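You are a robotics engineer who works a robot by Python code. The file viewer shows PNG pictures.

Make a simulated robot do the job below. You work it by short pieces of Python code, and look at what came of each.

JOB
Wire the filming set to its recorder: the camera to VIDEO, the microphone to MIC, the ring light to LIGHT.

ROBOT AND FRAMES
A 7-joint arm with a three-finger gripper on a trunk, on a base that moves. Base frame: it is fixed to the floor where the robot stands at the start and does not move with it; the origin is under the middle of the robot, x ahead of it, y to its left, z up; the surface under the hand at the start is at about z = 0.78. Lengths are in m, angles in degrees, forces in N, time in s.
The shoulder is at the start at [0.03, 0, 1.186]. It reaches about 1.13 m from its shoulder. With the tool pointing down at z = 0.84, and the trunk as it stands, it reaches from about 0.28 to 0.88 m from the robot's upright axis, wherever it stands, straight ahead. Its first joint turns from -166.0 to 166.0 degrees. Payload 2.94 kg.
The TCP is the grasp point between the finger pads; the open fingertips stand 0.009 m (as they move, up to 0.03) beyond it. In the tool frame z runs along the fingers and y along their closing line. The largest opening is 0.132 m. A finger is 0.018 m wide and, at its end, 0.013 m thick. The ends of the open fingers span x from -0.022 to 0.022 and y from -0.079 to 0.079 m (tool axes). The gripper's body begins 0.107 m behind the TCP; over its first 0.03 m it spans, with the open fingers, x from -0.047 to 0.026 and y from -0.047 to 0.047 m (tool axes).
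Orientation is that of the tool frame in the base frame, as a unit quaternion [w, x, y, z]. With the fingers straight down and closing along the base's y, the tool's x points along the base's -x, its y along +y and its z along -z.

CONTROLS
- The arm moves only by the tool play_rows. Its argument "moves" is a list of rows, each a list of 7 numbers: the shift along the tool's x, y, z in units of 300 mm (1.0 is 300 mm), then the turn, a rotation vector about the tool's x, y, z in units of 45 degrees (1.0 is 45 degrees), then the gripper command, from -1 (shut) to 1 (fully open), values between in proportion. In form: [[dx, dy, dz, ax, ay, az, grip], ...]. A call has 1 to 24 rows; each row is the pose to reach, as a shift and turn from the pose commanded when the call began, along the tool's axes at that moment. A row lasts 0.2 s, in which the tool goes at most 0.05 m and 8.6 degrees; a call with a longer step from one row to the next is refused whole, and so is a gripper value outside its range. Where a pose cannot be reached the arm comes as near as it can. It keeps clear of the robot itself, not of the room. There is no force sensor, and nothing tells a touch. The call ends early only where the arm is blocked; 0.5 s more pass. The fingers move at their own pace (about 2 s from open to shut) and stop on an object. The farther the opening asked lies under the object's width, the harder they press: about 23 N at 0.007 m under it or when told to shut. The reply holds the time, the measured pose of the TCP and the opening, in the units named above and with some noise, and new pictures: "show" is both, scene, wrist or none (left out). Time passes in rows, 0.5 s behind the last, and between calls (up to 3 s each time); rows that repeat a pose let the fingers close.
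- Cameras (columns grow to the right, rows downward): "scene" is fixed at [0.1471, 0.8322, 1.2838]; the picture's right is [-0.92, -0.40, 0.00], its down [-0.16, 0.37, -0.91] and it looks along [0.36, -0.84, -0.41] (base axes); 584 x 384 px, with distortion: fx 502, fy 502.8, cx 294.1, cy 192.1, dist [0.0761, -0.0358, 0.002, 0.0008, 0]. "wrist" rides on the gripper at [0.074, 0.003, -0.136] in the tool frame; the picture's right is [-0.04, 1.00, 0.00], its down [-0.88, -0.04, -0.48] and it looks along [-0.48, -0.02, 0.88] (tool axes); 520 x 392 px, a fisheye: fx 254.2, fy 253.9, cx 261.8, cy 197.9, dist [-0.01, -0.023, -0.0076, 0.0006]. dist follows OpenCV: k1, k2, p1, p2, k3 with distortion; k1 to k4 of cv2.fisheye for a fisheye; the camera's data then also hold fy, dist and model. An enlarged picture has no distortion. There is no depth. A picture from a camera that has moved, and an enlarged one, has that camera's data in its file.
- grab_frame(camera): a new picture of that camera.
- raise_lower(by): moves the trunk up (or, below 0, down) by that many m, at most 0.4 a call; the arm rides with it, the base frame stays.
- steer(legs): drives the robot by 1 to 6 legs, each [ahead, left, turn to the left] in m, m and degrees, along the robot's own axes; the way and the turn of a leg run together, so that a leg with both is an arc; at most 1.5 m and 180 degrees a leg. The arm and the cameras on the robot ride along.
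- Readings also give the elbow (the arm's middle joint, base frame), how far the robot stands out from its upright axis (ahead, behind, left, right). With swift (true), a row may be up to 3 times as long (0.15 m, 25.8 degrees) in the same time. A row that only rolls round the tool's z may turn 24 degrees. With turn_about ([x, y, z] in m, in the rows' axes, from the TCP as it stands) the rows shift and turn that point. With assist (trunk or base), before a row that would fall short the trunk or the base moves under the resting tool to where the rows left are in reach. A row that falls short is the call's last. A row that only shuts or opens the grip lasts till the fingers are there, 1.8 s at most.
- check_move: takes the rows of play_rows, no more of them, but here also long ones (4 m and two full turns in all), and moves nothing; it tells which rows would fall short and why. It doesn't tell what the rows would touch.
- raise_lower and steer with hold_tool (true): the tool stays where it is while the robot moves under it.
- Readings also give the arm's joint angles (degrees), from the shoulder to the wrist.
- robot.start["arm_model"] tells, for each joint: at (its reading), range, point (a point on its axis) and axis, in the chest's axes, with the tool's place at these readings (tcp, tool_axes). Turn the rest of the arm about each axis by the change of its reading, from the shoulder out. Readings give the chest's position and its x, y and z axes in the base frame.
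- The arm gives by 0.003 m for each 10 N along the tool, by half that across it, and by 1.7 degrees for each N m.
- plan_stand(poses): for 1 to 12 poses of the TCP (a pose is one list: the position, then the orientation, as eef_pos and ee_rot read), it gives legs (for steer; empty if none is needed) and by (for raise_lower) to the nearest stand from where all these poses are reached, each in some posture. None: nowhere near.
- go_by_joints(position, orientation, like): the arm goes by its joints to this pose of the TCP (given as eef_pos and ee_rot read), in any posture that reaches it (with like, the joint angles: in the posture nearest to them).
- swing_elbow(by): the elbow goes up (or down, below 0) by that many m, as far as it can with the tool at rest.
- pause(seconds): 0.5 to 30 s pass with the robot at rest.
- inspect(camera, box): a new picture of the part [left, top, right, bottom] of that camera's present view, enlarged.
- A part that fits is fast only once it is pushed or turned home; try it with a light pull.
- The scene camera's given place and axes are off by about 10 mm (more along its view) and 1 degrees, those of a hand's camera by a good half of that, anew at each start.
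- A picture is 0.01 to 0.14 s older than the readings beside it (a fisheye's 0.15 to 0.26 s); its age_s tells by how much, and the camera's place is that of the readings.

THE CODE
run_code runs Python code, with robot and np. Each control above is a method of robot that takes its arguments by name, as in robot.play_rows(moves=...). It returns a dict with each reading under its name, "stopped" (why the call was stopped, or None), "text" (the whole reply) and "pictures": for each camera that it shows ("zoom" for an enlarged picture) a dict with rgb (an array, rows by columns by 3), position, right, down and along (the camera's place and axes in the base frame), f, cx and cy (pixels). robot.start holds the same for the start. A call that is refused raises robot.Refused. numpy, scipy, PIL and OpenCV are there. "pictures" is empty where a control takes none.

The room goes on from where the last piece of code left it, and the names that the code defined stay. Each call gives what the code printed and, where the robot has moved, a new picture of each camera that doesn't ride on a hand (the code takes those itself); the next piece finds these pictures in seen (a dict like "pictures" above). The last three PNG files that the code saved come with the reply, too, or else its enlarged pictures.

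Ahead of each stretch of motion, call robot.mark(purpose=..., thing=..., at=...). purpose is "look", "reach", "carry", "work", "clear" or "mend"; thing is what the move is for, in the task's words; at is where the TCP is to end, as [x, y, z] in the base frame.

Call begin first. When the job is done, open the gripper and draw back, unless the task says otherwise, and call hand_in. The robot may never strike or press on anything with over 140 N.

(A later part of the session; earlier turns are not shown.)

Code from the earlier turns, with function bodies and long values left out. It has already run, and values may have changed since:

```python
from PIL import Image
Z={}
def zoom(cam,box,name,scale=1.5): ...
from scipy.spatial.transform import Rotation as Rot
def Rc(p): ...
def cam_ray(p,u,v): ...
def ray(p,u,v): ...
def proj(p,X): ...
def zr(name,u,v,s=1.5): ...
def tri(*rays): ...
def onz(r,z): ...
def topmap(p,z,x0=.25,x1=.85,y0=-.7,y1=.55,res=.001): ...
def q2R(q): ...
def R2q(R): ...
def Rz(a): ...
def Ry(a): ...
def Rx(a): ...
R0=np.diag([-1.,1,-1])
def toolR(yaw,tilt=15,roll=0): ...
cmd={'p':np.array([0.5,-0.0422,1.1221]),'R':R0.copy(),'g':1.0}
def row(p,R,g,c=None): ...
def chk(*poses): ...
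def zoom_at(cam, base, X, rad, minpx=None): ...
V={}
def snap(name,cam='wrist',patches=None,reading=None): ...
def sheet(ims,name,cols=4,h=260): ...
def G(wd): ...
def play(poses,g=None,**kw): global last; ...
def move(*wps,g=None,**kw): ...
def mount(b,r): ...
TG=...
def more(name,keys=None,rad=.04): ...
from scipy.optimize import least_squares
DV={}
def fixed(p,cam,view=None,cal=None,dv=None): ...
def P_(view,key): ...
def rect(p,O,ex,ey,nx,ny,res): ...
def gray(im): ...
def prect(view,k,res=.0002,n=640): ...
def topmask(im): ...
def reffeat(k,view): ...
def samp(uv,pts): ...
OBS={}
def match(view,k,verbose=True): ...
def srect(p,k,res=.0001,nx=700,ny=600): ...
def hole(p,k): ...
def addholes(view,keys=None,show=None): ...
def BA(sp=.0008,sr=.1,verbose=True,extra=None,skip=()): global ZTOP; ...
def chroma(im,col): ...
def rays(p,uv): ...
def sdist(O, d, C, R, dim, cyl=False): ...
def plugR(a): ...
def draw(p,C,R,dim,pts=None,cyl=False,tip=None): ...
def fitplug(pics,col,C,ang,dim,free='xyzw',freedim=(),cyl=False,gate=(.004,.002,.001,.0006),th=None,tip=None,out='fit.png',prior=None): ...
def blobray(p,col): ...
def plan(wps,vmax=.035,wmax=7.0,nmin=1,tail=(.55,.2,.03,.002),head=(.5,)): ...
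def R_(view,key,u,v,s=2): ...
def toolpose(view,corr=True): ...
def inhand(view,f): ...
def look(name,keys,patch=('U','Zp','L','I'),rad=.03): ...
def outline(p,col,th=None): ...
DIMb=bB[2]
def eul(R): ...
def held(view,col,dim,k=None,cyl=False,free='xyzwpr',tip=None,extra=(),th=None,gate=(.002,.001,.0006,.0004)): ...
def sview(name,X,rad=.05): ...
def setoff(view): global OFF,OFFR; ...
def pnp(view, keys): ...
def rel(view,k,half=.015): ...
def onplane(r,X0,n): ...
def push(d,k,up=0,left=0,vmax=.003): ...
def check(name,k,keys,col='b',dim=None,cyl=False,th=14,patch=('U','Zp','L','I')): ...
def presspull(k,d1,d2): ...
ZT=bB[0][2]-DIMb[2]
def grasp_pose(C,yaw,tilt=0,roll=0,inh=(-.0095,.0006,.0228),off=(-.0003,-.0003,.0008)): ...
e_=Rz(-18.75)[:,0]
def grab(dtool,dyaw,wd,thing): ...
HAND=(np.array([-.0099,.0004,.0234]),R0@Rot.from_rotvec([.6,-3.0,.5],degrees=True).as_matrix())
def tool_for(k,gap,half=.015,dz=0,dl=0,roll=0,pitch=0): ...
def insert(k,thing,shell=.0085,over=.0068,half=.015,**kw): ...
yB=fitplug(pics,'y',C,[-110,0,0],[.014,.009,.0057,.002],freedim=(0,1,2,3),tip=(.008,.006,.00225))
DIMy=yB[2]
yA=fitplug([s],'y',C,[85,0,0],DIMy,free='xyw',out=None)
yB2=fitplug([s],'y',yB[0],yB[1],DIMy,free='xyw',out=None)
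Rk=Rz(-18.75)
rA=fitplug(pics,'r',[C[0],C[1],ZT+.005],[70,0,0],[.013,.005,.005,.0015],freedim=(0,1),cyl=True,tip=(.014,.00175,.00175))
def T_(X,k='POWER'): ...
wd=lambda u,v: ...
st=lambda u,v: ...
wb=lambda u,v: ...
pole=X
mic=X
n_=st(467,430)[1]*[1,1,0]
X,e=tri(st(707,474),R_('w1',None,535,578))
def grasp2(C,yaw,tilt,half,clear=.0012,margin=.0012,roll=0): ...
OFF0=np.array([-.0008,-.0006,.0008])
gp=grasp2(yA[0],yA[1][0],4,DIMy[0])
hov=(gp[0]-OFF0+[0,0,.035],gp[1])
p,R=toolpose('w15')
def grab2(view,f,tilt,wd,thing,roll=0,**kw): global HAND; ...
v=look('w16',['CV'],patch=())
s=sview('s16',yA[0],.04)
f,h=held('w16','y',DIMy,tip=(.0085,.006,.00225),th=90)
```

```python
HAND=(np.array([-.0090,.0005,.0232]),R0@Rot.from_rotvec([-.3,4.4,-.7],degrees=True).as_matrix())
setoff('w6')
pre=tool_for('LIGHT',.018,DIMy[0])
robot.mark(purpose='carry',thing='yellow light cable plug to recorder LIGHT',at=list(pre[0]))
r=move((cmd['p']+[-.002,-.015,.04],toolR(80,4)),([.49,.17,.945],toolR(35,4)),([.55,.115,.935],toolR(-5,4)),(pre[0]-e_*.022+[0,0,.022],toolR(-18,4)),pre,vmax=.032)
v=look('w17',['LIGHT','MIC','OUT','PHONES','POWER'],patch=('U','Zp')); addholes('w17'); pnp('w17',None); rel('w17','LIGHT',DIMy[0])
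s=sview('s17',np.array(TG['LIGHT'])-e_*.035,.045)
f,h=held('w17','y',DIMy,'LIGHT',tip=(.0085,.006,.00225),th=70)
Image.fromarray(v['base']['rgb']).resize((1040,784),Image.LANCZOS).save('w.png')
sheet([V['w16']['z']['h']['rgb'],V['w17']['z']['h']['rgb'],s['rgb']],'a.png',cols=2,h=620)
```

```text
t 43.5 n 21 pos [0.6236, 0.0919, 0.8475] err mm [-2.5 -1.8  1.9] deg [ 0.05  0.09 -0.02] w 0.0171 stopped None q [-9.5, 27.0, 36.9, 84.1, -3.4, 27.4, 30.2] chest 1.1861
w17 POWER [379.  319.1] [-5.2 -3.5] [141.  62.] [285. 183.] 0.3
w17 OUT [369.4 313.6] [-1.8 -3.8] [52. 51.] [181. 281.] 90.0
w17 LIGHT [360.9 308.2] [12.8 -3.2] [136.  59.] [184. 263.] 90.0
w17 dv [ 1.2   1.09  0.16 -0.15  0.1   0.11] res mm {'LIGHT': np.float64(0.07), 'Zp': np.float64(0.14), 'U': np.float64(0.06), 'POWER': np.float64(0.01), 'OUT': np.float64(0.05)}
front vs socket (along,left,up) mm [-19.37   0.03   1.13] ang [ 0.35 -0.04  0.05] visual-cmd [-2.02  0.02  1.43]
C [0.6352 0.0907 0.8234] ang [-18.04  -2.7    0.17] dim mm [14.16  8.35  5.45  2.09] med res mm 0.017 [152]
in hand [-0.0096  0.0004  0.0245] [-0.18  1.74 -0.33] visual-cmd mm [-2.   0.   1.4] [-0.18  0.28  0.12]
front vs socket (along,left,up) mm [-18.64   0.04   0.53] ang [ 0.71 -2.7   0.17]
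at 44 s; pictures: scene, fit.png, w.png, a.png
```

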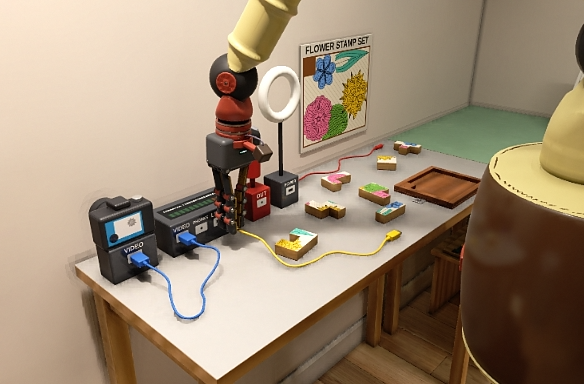

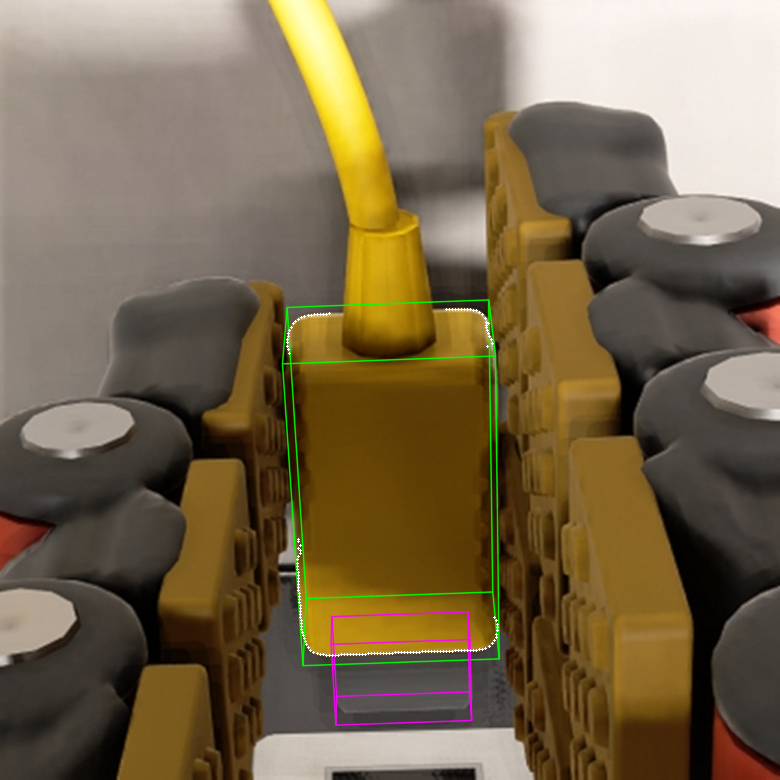

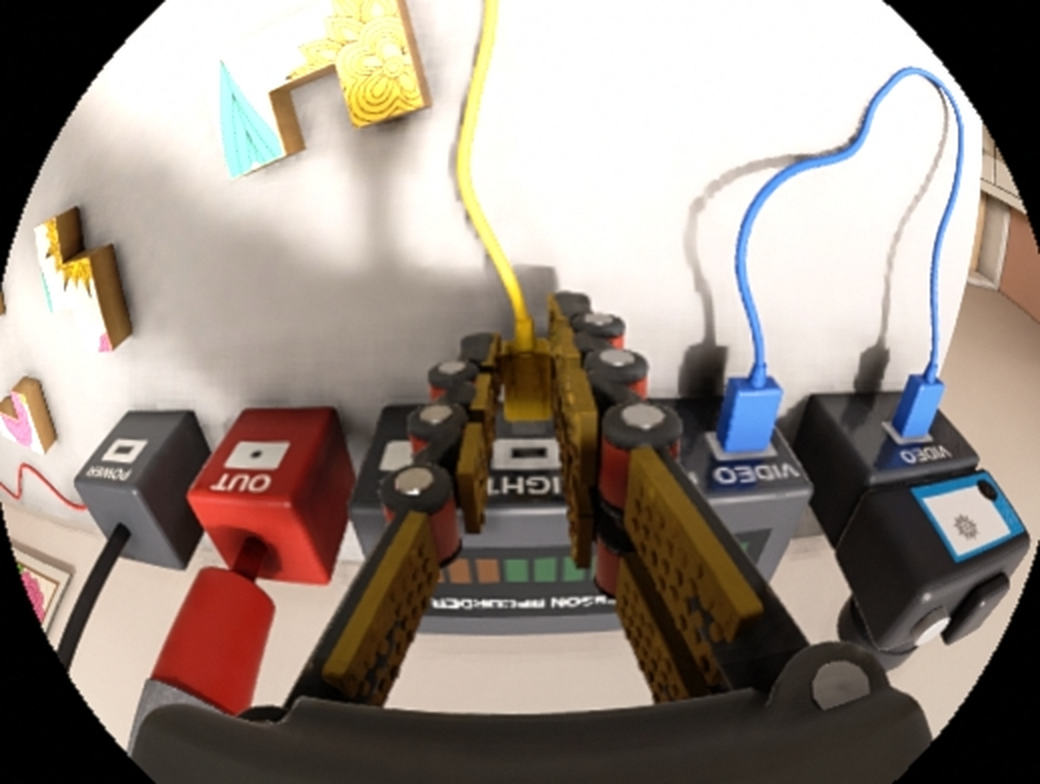

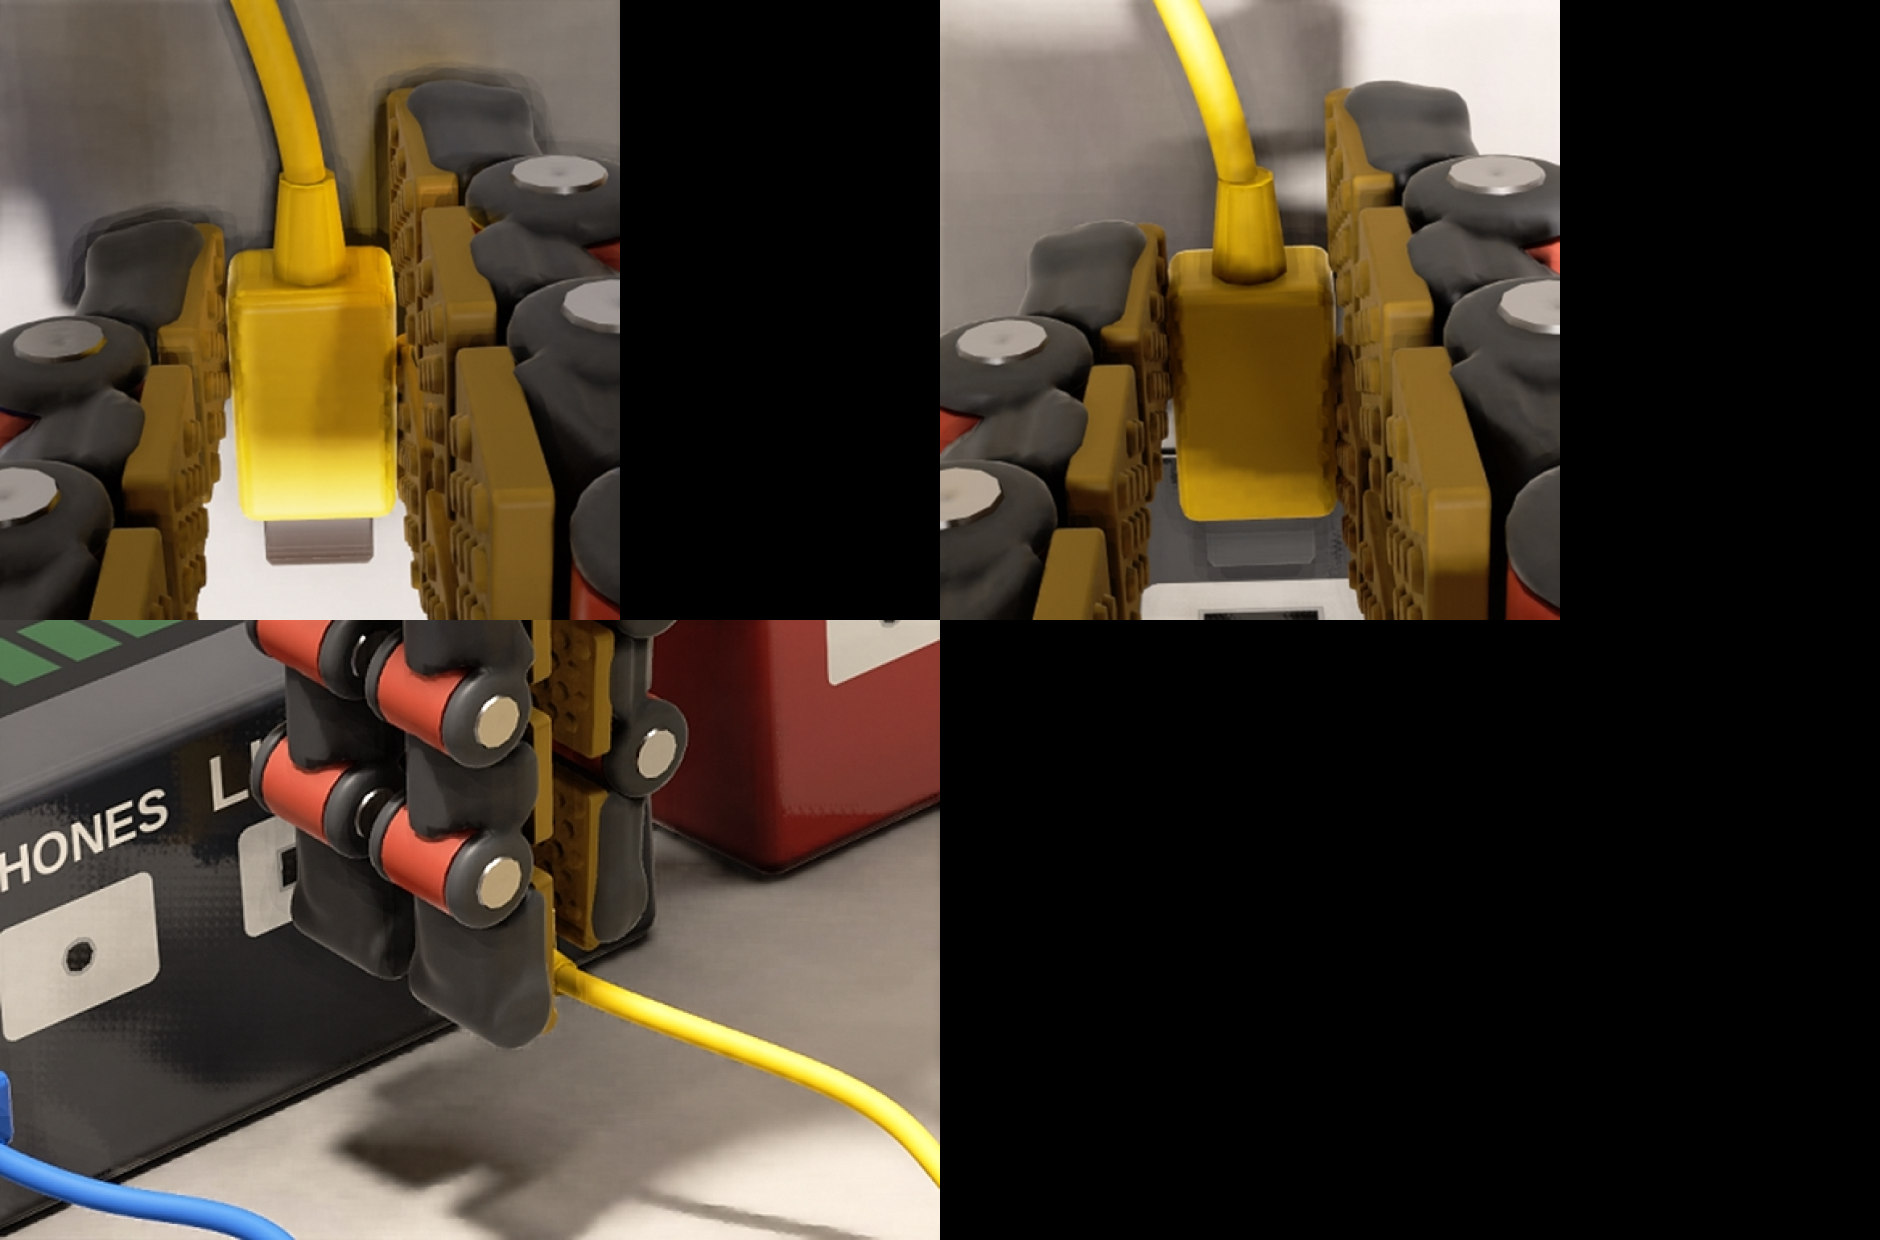

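```python
HAND=(np.array([-.0093,.0004,.0238]),R0@Rot.from_rotvec([-.2,2.9,-.4],degrees=True).as_matrix())
rel('w17','LIGHT',DIMy[0]); setoff('w17')
r=insert('LIGHT','yellow light cable plug into recorder LIGHT',half=DIMy[0],dz=-.0001,dl=.0001,pitch=-.4)
f,h=check('w18','LIGHT',['OUT','POWER'],col='y',dim=DIMy,th=70,patch=('U','Zp'))
```

```text
front vs socket (along,left,up) mm [-19.03   0.01   0.93] ang [ 0.65 -1.54  0.15] visual-cmd [-2.02  0.02  1.43]
t 46.0 n 12 pos [0.6432, 0.0873, 0.8464] err mm [-7.9  1.6  1.3] deg [0.2  1.23 0.28] w 0.0171 stopped None q [-8.2, 30.9, 34.7, 79.7, -1.2, 32.4, 27.4] chest 1.1852
w18 dv [ 0.75 -0.17 -1.03 -0.13 -0.23  0.09] res mm {'Zp': np.float64(0.07), 'OUT': np.float64(0.08), 'POWER': np.float64(0.02), 'U': np.float64(0.03)}
front vs socket (along,left,up) mm [-0.06  0.07 -1.01] ang [0.22 0.47 0.05] visual-cmd [-8.23  1.97  0.9 ]
C [0.6531 0.0845 0.8226] ang [-18.47   0.47   0.05] dim mm [14.16  8.35  5.45  2.09] med res mm 0.053 [128]
in hand [-0.0097  0.0001  0.0238] [-0.2   2.9  -0.34] visual-cmd mm [-8.2  2.   0.9] [0.16 1.09 0.34]
front vs socket (along,left,up) mm [ 0.36 -0.17 -1.01] ang [0.28 0.47 0.05]
chest [0.0034, 0.0043, 1.1852]
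at 46 s; pictures: scene, fit.png, h.png
```

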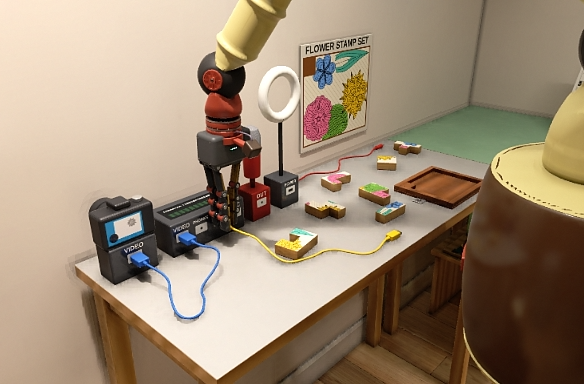

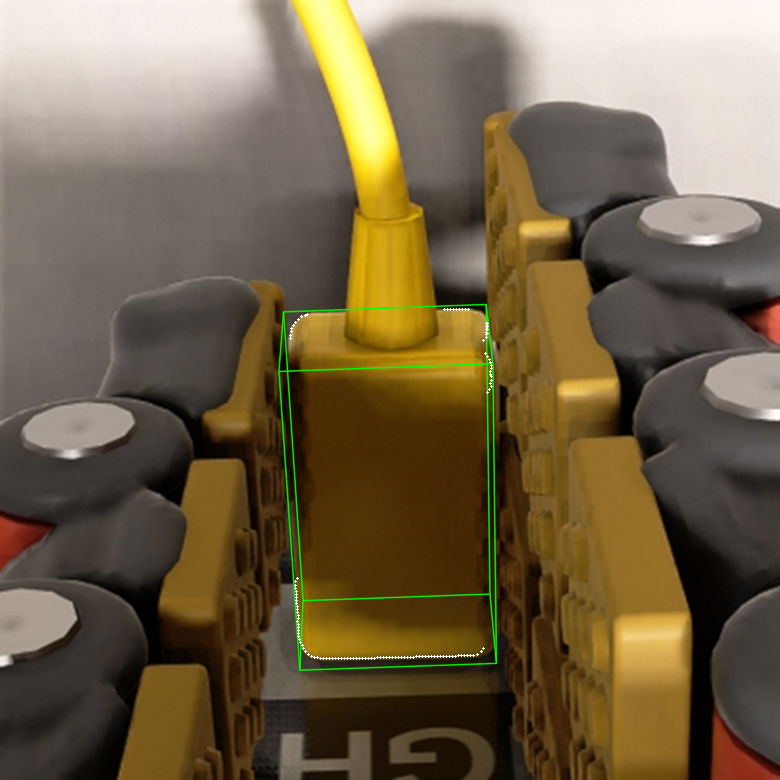

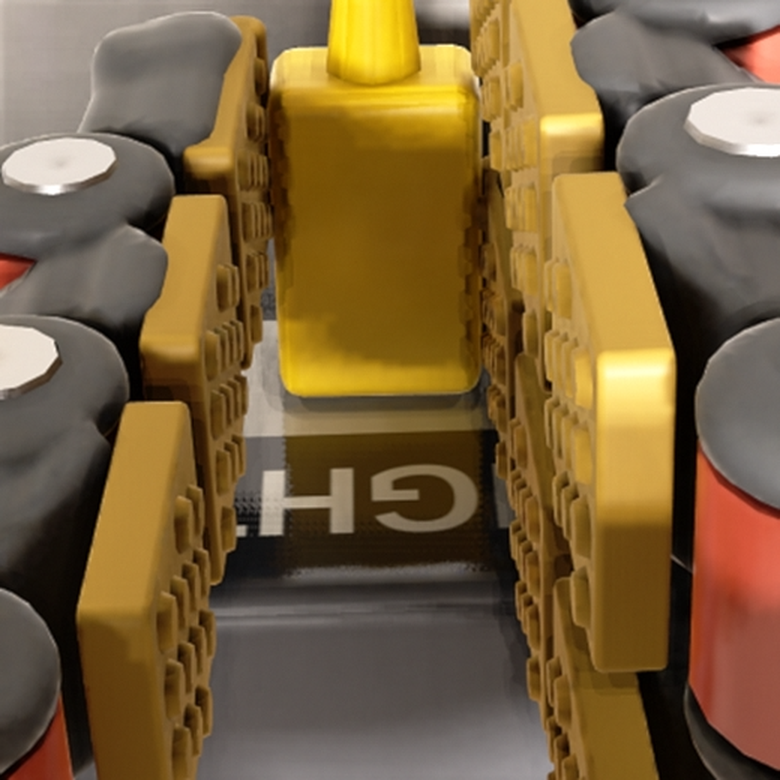

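```python
robot.mark(purpose='work',thing='yellow light cable plug: press home and light pull',at=list(cmd['p']-e_*.0085))
r=presspull('LIGHT',.0015,.0085)
f,h=check('w19','LIGHT',['OUT','POWER'],col='y',dim=DIMy,th=70,patch=('U','Zp'))
f,h=held('w19','y',DIMy,'LIGHT',free='xyzwp',th=60)
```

```text
t 47.8 n 8 pos [0.6429, 0.0874, 0.8459] err mm [-0.1 -1.   0.8] deg [0.15 0.19 0.4 ] w 0.0171 stopped None q [-8.5, 29.8, 35.3, 80.8, -1.9, 30.7, 28.2] chest 1.1847
w19 dv [ 0.88 -0.04 -0.28 -0.06  0.19  0.07] res mm {'Zp': np.float64(0.12), 'OUT': np.float64(0.06), 'POWER': np.float64(0.06), 'U': np.float64(0.05)}
front vs socket (along,left,up) mm [-0.    0.13 -1.28] ang [ 0.26 -0.07  0.1 ] visual-cmd [-0.32 -0.68  0.4 ]
C [0.6532 0.0845 0.8222] ang [-18.68  -0.07   0.1 ] dim mm [14.16  8.35  5.45  2.09] med res mm 0.037 [113]
in hand [-0.0097  0.0001  0.0238] [-0.2   2.9  -0.59] visual-cmd mm [-0.3 -0.7  0.4] [0.02 0.56 0.38]
front vs socket (along,left,up) mm [ 0.45 -0.17 -1.28] ang [ 0.07 -0.07  0.1 ]
chest [0.0055, 0.0023, 1.1847]
C [0.6499 0.0862 0.8284] ang [-19.95   5.46   0.1 ] dim mm [14.16  8.35  5.45  2.09] med res mm 0.021 [140]
in hand [-0.0064  0.0007  0.0175] [-0.15  8.42 -1.88] visual-cmd mm [-0.3 -0.7  0.4] [0.02 0.56 0.38]
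front vs socket (along,left,up) mm [-3.28  0.05  3.54] ang [-1.2   5.46  0.1 ]
at 48 s; pictures: scene, h.png, fit.png
```

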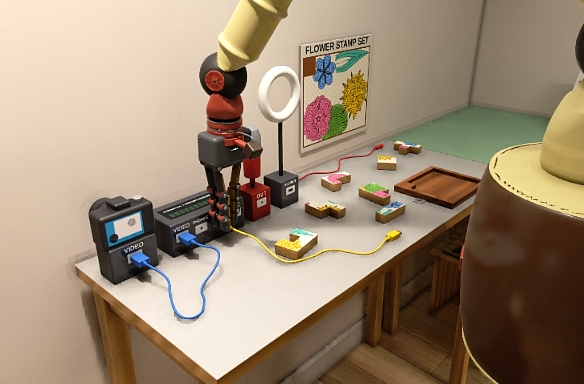

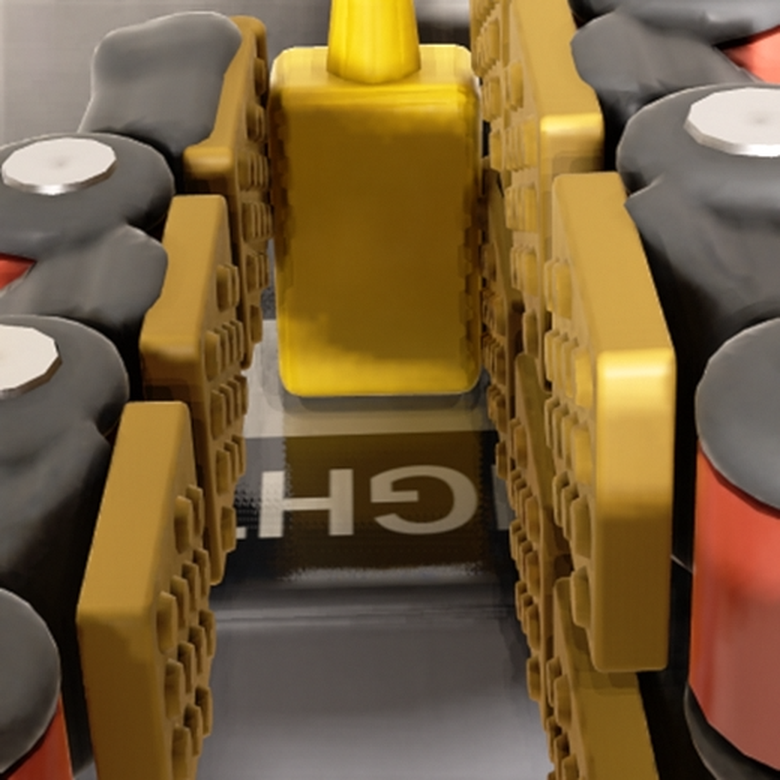

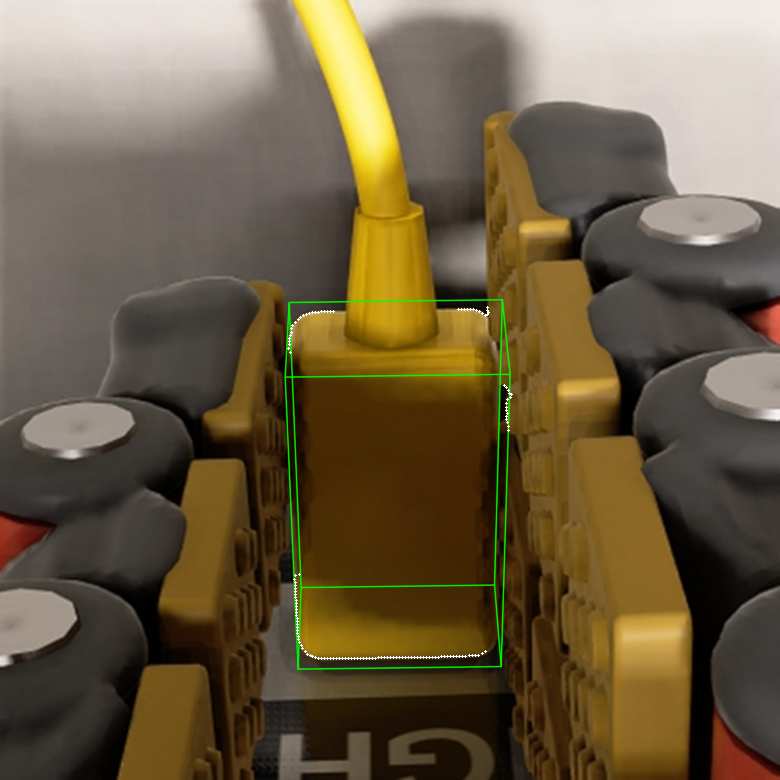

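```python
s=sview('s19',yB[0],.04); yB2=fitplug([s],'y',yB2[0],yB2[1],DIMy,free='xyw',out=None,gate=(.008,.004,.002,.001,.0006))
gp=grasp2(yB2[0],yB2[1][0],8,DIMy[0]); hov=(gp[0]-OFF0+[0,0,.035],gp[1]); print(hov[0])
robot.mark(purpose='clear',thing='yellow light cable plug in recorder LIGHT',at=list(cmd['p']-e_*.016+[0,0,.028]))
r=play([(cmd['p']+e_*.001,cmd['R'])],g=G(.031))
robot.mark(purpose='reach',thing='yellow light cable, other plug',at=list(gp[0]))
r=move((cmd['p']-e_*.016+[0,0,.028],cmd['R']),([.53,.06,.895],toolR(-48,5)),([.39,-.03,.875],toolR(-100,8)),hov,vmax=.032)
TG['yB']=list(yB2[0])
v=look('w20',['yB','OUT','POWER','MIC'],patch=('U','Zp','I','P')); addholes('w20'); pnp('w20',None)
Image.fromarray(v['base']['rgb']).resize((1040,784),Image.LANCZOS).save('w.png')
p,R=toolpose('w20'); print(p-cmd['p'])
f=fitplug([P_('w20','yB')],'y',yB2[0],yB2[1],DIMy,free='xyzw',out=None); print(R.T@(f[0]-p), eul(R@R0))
s=sview('s20',np.array(TG['LIGHT'])-e_*.014+Rk[:,1]*.03,.07)
Image.fromarray(s['rgb']).resize((1168,770),Image.LANCZOS).save('s.png')
s2=sview('s20b',np.array(TG['LIGHT'])-e_*.014,.04)
g=fitplug([s2],'y',np.array(TG['LIGHT'])-e_*.014,[-18.75,0,0],DIMy,free='xyp',out='fit.png',th=50); print(Rk.T@(g[0]-TG['LIGHT']))
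```

```text
C [ 0.3447 -0.0633  0.7903] ang [-112.78    0.      0.  ] dim mm [14.16  8.35  5.45  2.09] med res mm 0.058 [112]
[ 0.3498 -0.051   0.8488]
t 48.9 n 1 pos [0.643, 0.0864, 0.8458] err mm [-1.  -1.7  0.7] deg [-0.2   0.13  0.16] w 0.0312 stopped None q [-8.5, 29.8, 35.3, 80.8, -2.4, 30.6, 29.0] chest 1.1847
t 52.8 n 19 pos [0.3485, -0.0533, 0.8501] err mm [-1.3 -2.3  1.3] deg [-0.13 -0.1  -0.02] w 0.0312 stopped None q [3.3, -5.0, 59.7, 110.9, -24.7, 18.4, 133.2] chest 1.1902
w20 POWER [370.2 315.7] [ 0.3 -1.4] [147.  71.] [182. 283.] 90.0
w20 dv [ 1.81  0.39  0.23  0.02 -0.08  0.11] res mm {'Zp': np.float64(0.02), 'POWER': np.float64(0.01), 'P': np.float64(0.03)}
[ 0.0001 -0.0015  0.0022]
C [ 0.3451 -0.0626  0.7916] ang [-112.87    0.      0.  ] dim mm [14.16  8.35  5.45  2.09] med res mm 0.03 [324]
[-0.0029 -0.0006  0.0603] [-112.6864   -7.977     0.1043]
C [0.6523 0.0858 0.8235] ang [-18.75  -4.95   0.  ] dim mm [14.16  8.35  5.45  2.09] med res mm 0.149 [137]
[-0.0149  0.0007  0.    ]
at 53 s; pictures: scene, w.png, s.png, fit.png
```

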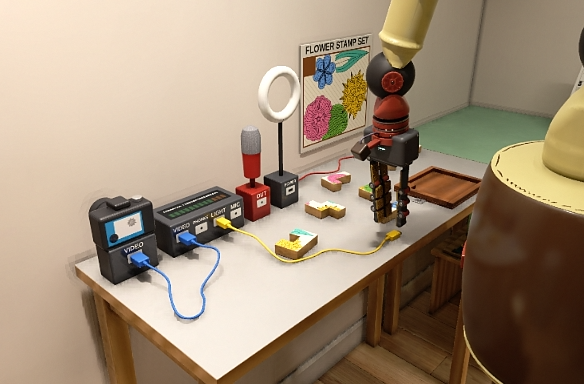

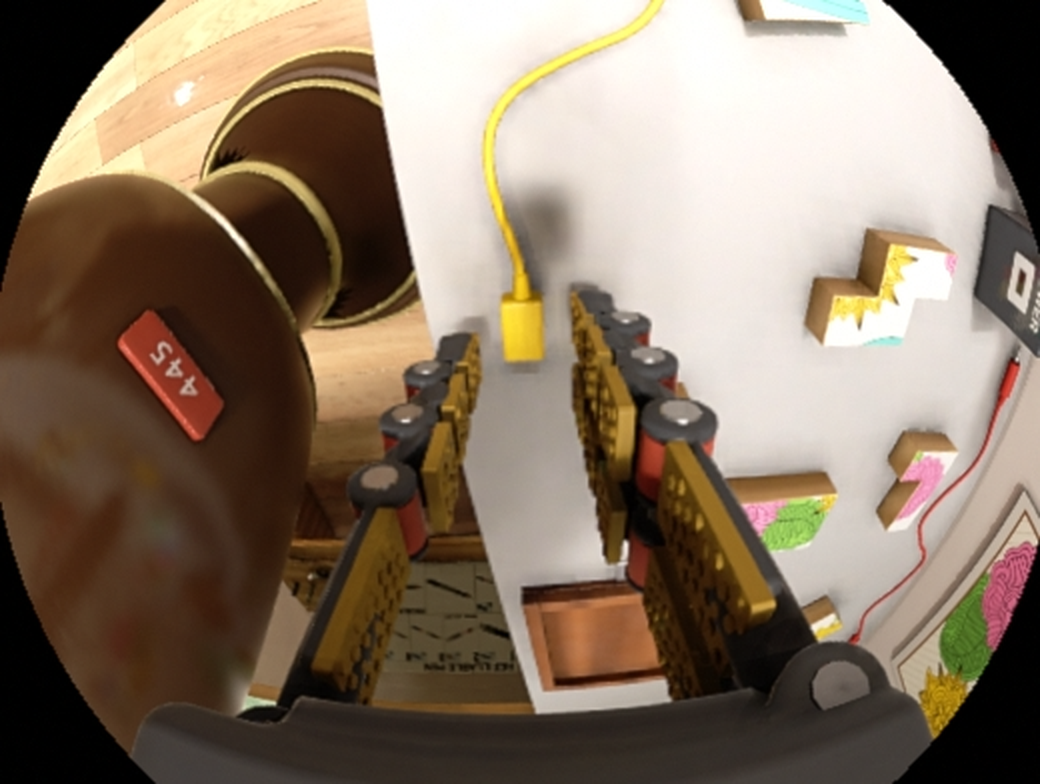

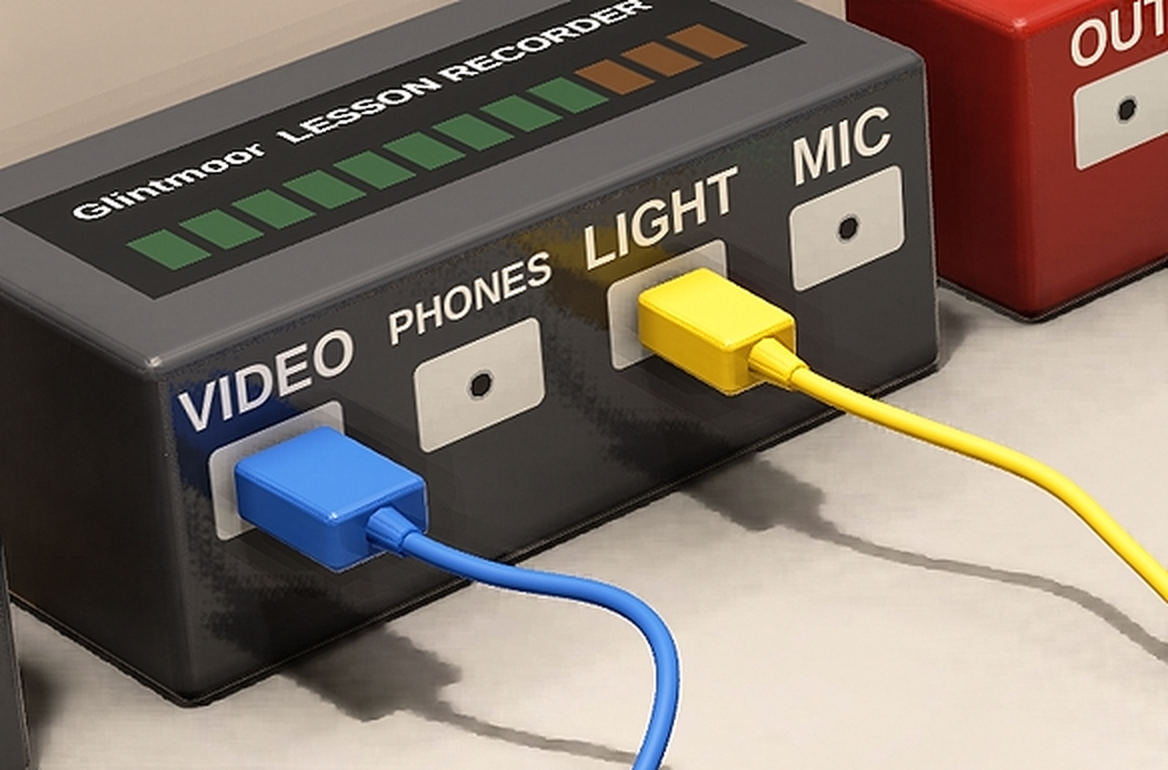

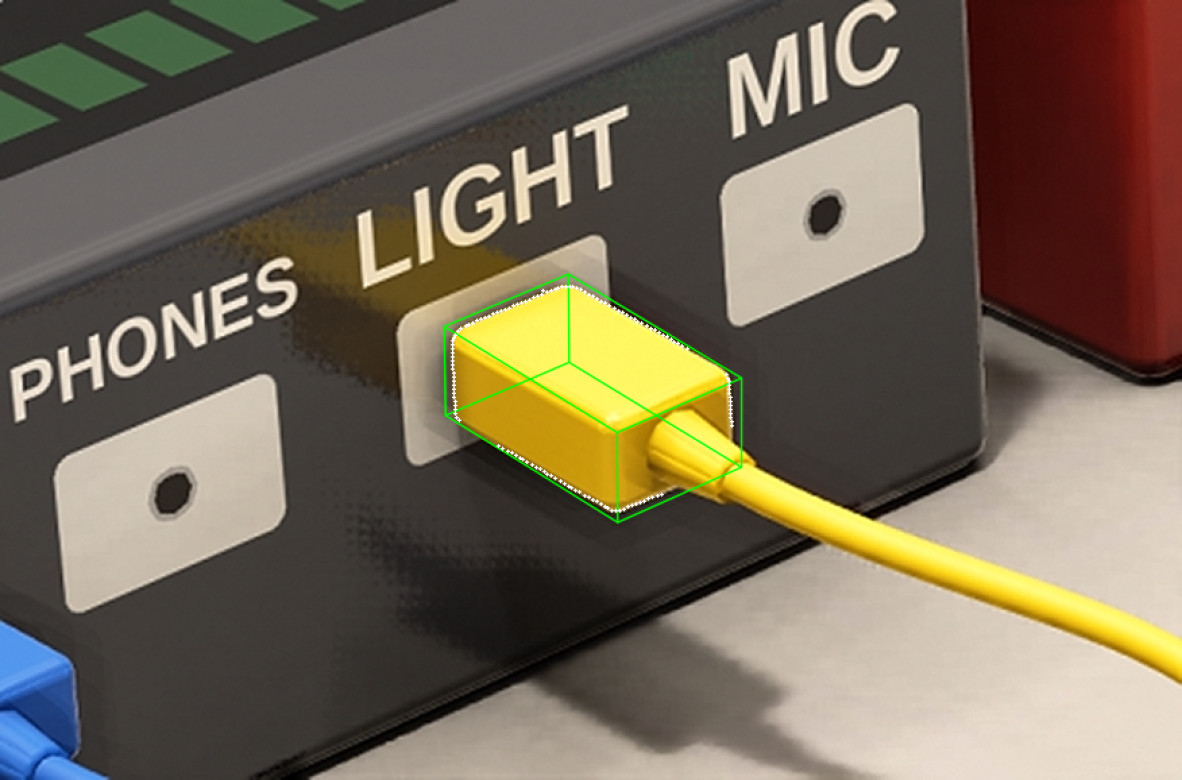

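```python
def seat(k,col,dim,cyl=False,th=None,extra=(),free=(0,2,4),out=None):
    C0=np.array(TG[k])-e_*dim[0]; pics=[sview('seat'+k,C0,.035)]+list(extra)
    U=[outline(p,col,th) for p in pics]; D=[rays(p,u) for p,u in zip(pics,U)]
    def un(y):
        x=np.zeros(6); x[list(free)]=y; R=Rk@plugR(np.degrees(x[3:]/.02)); F=np.array(TG[k])+Rk@x[:3]; return F-R[:,0]*dim[0],R,x
    y=np.zeros(len(free))
    for g in (.002,.001,.0006,.0004):
        C,R,_=un(y); sel=[(np.abs(sdist(p['position'],d,C,R,dim,cyl))<g)&(sdist(p['position'],d,C-R[:,0]*(dim[0]+.01),R,[.01,.0046,.0046,.001],True)>0) for p,d in zip(pics,D)]
        s=least_squares(lambda y:np.concatenate([sdist(p['position'],d[m],*un(y)[:2],dim,cyl) for p,d,m in zip(pics,D,sel)])/.0001,y,loss='cauchy',f_scale=2,x_scale=.001); y=s.x
    C,R,x=un(y); print(k,'front (along,left,up) mm',(x[:3]*1000).round(2),'yaw,pitch,roll',np.degrees(x[3:]/.02).round(1),'res',np.median(np.abs(s.fun)).round(2)/10,[m.sum() for m in sel])
    return [draw(p,C,R,dim,u[m],cyl) for p,u,m in zip(pics,U,sel)]
ims=seat('RV','b',DIMb)+seat('CV','b',DIMb)+seat('LIGHT','y',DIMy,th=90)
seat('RV','b',DIMb,free=(0,2,3,4,5));seat('CV','b',DIMb,free=(0,2,3,4,5));seat('LIGHT','y',DIMy,th=90,free=(0,2,3,4,5))
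sheet(ims,'a.png',cols=2,h=500)
```

```text
RV front (along,left,up) mm [-0.5   0.    0.72] yaw,pitch,roll [ 0.  -1.1  0. ] res 0.075 [np.int64(199)]
CV front (along,left,up) mm [0.39 0.   0.26] yaw,pitch,roll [ 0.  -2.2  0. ] res 0.076 [np.int64(197)]
LIGHT front (along,left,up) mm [0.13 0.   0.7 ] yaw,pitch,roll [ 0.  -5.2  0. ] res 0.119 [np.int64(126)]
RV front (along,left,up) mm [-0.17  0.    0.47] yaw,pitch,roll [ 0.7 -0.8 -1.3] res 0.078 [np.int64(201)]
CV front (along,left,up) mm [0.09 0.   0.4 ] yaw,pitch,roll [-0.6 -1.8 -1.2] res 0.074 [np.int64(196)]
LIGHT front (along,left,up) mm [-0.37  0.    0.94] yaw,pitch,roll [-1.6 -4.4 -1.2] res 0.061 [np.int64(142)]
at 53 s; pictures: a.png
```

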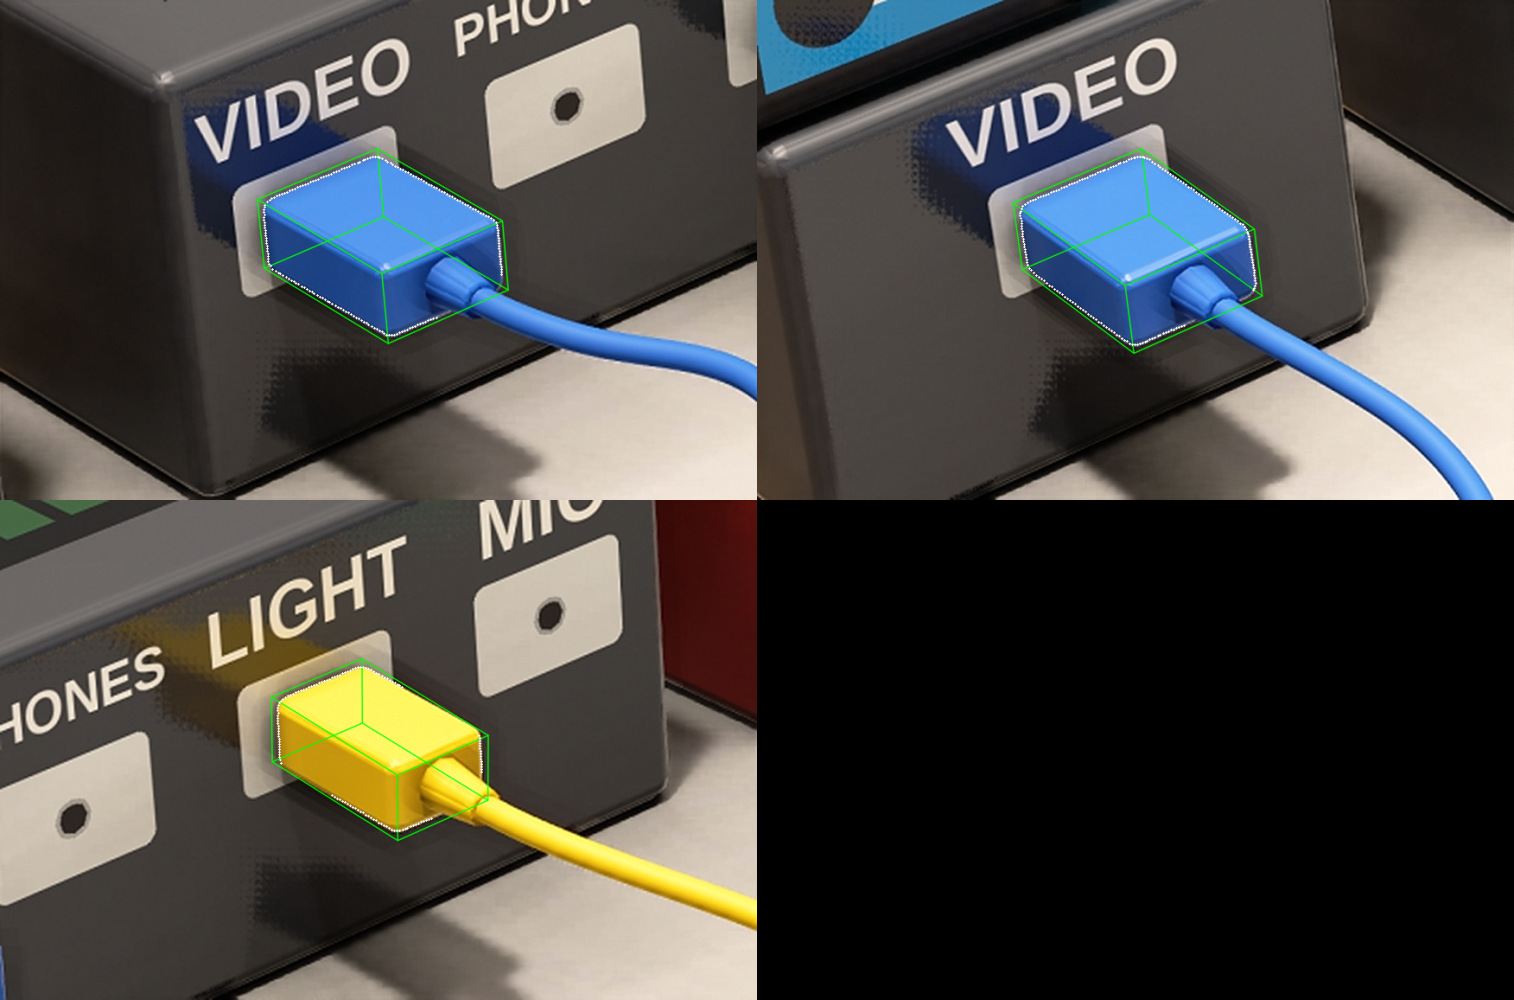

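```python
r=grab2('w20',f,8,.008,'yellow light cable, other plug')
v=look('w21',['POWER'],patch=('Zp','P','I')); addholes('w21'); pnp('w21',None)
s=sview('s21',yB2[0],.04)
f,h=held('w21','y',DIMy,tip=(.0085,.006,.00225),th=90)
f,h=held('w21','y',DIMy,tip=(.0085,.006,.00225),th=90,extra=[s])
```

```text
shift [-0.0004  0.0015 -0.035 ]
expected in hand [-0.009   0.0005  0.0258]
t 55.2 n 6 pos [0.3486, -0.0503, 0.8145] err mm [-0.8 -0.9  0.8] deg [-0.25  0.13 -0.09] w 0.0173 stopped None q [2.9, -2.4, 65.4, 105.6, -28.6, 16.2, 138.1] chest 1.1902
w21 dv [-0.07  0.47  0.09  0.1   0.03 -0.01] res mm {'Zp': np.float64(0.07), 'P': np.float64(0.03)}
C [ 0.344  -0.0622  0.7911] ang [-114.23    0.12    0.02] dim mm [14.16  8.35  5.45  2.09] med res mm 0.032 [296]
in hand [-0.0089  0.0005  0.0246] [ 0.1   8.28 -1.04] visual-cmd mm [-0.9 -1.4  0.6] [-0.1   0.1  -0.23]
C [ 0.3438 -0.0627  0.7904] ang [-114.23   -0.93   -0.25] dim mm [14.16  8.35  5.45  2.09] med res mm 0.04 [298, 22]
in hand [-0.0093  0.0004  0.0255] [-0.17  7.23 -1.01] visual-cmd mm [-0.9 -1.4  0.6] [-0.1   0.1  -0.23]
at 55 s; pictures: scene, fit.png
```

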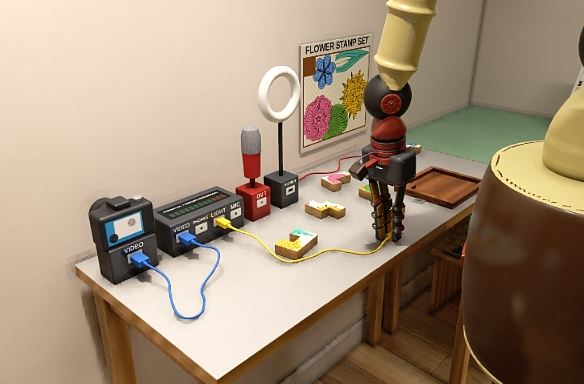

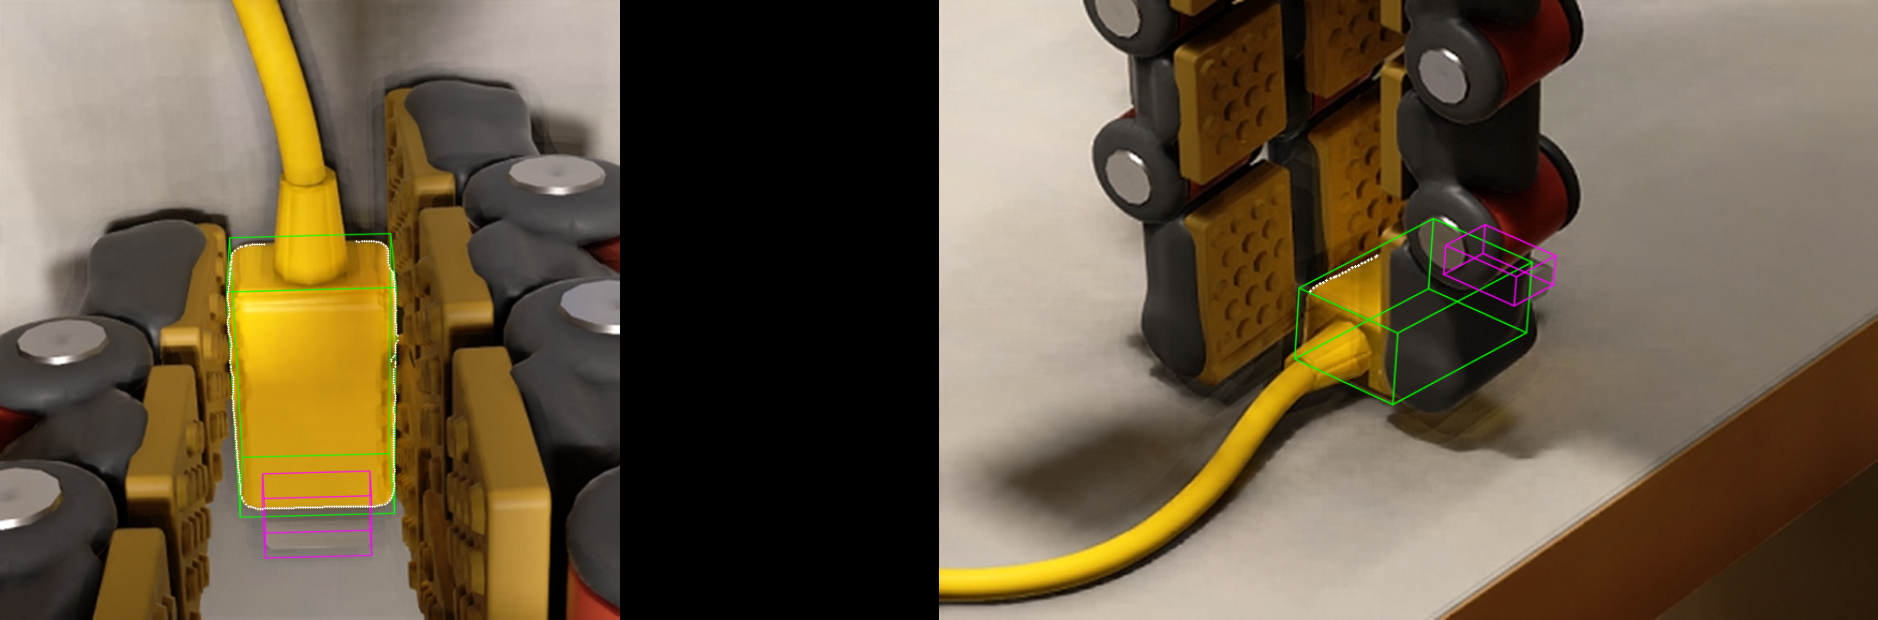

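```python
HAND=(np.array([-.0092,.0005,.0252]),R0@Rot.from_rotvec([0,7.9,-1.0],degrees=True).as_matrix())
setoff('w6')
pre=tool_for('POWER',.024,DIMy[0])
robot.mark(purpose='carry',thing='yellow light cable plug to ring light POWER',at=list(pre[0]))
r=move(([.356,-.04,.87],toolR(-111,8)),([.395,-.035,.995],toolR(-92,8)),([.445,-.085,1.04],toolR(-62,8)),vmax=.035,tail=(.6,.2))
zoom('scene',[200,110,400,280],'s',2);
```

```text
t 58.2 n 12 pos [0.4421, -0.0858, 1.0401] err mm [-2.9 -0.8  0.1] deg [ 0.    0.24 -0.04] w 0.0173 stopped None q [7.9, -10.8, 36.7, 113.0, -10.9, 36.9, 62.7] chest 1.1902
at 58 s; pictures: scene, s.png
```

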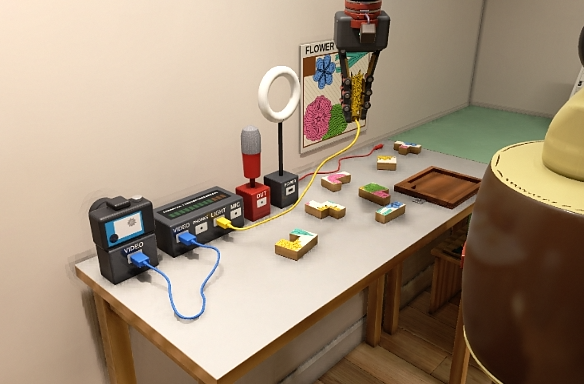

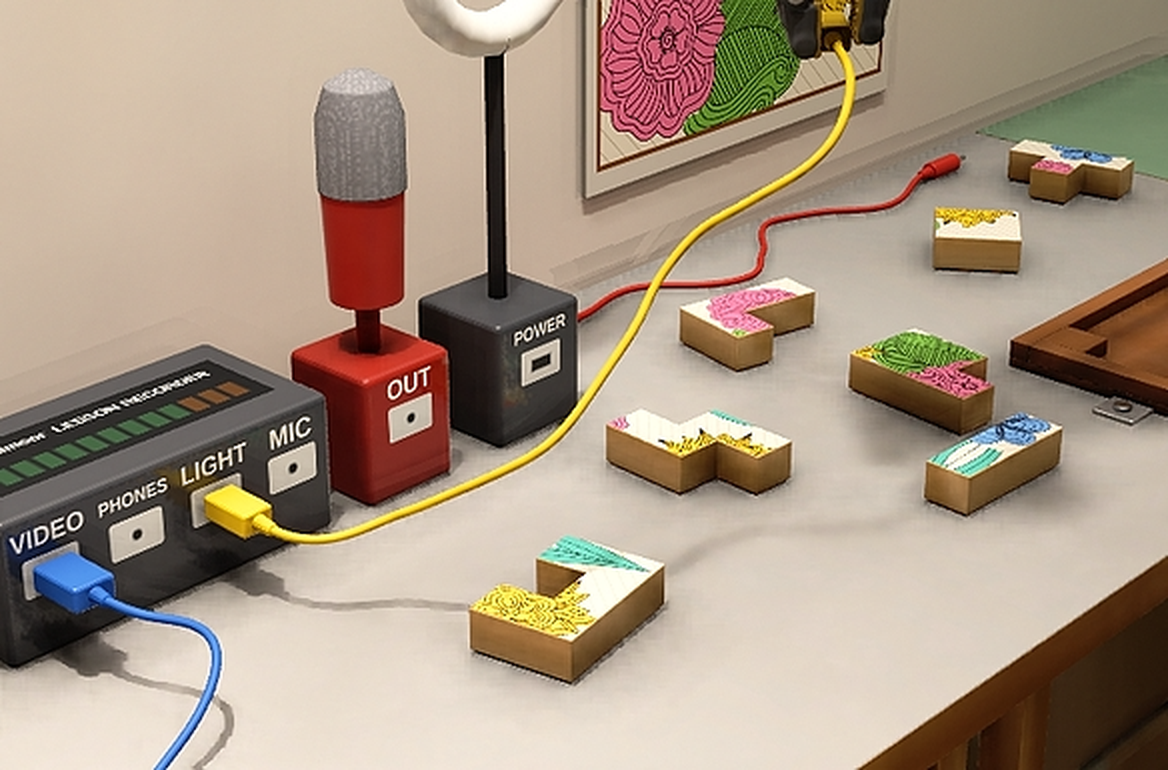

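```python
robot.mark(purpose='carry',thing='yellow light cable plug to ring light POWER',at=list(pre[0]))
r=move(([.485,-.105,.97],toolR(-36,8)),(pre[0]-e_*.03+[0,0,.02],toolR(-20,8)),(pre[0]-e_*.012,pre[1]),pre,vmax=.032)
v=look('w22',['POWER','OUT','MIC','PHONES','rA'],patch=('U','Zp','L','P')); addholes('w22'); pnp('w22',None); rel('w22','POWER',DIMy[0])
s=sview('s22',np.array(TG['POWER'])-e_*.035,.045)
f,h=held('w22','y',DIMy,'POWER',tip=(.0085,.006,.00225),th=70)
Image.fromarray(v['base']['rgb']).resize((1040,784),Image.LANCZOS).save('w.png')
sheet([V['w21']['z']['h']['rgb'],V['w22']['z']['h']['rgb'],s['rgb']],'a.png',cols=2,h=620)
```

```text
t 61.7 n 13 pos [0.5509, -0.103, 0.8475] err mm [-0.9 -2.3  0.5] deg [0.1  0.05 0.02] w 0.0173 stopped None q [10.9, 17.5, 43.1, 95.4, -2.1, 15.8, 8.5] chest 1.1884
w22 POWER [339.1 299.6] [18.4 -2.7] [137.  59.] [184. 254.] 90.0
w22 OUT [329.8 299.6] [ 2.4 -3.2] [52. 52.] [181. 283.] 90.0
w22 MIC [319.  300.6] [ 4.9 -3.1] [49. 51.] [183. 285.] 90.0
w22 PHONES [305.8 303.1] [ 6.7 -3.2] [48. 50.] [285. 184.] 0.0
w22 dv [ 1.44 -1.19 -1.44 -0.01  0.07 -0.07] res mm {'OUT': np.float64(0.09), 'Zp': np.float64(0.04), 'MIC': np.float64(0.08), 'U': np.float64(0.06), 'L': np.float64(0.08), 'PHONES': np.float64(0.07), 'POWER': np.float64(0.12), 'P': np.float64(0.05)}
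front vs socket (along,left,up) mm [-23.02  -1.39   0.33] ang [ 0.29 -0.02  0.34] visual-cmd [-0.28 -2.18  0.63]
C [ 0.5635 -0.1061  0.8241] ang [-19.04  -1.16   0.46] dim mm [14.16  8.35  5.45  2.09] med res mm 0.019 [169]
in hand [-0.009   0.0004  0.025 ] [ 0.06  6.76 -1.58] visual-cmd mm [-0.3 -2.2  0.6] [0.1  0.2  0.06]
front vs socket (along,left,up) mm [-23.21  -1.61   0.74] ang [-0.29 -1.16  0.46]
at 62 s; pictures: scene, fit.png, w.png, a.png
```

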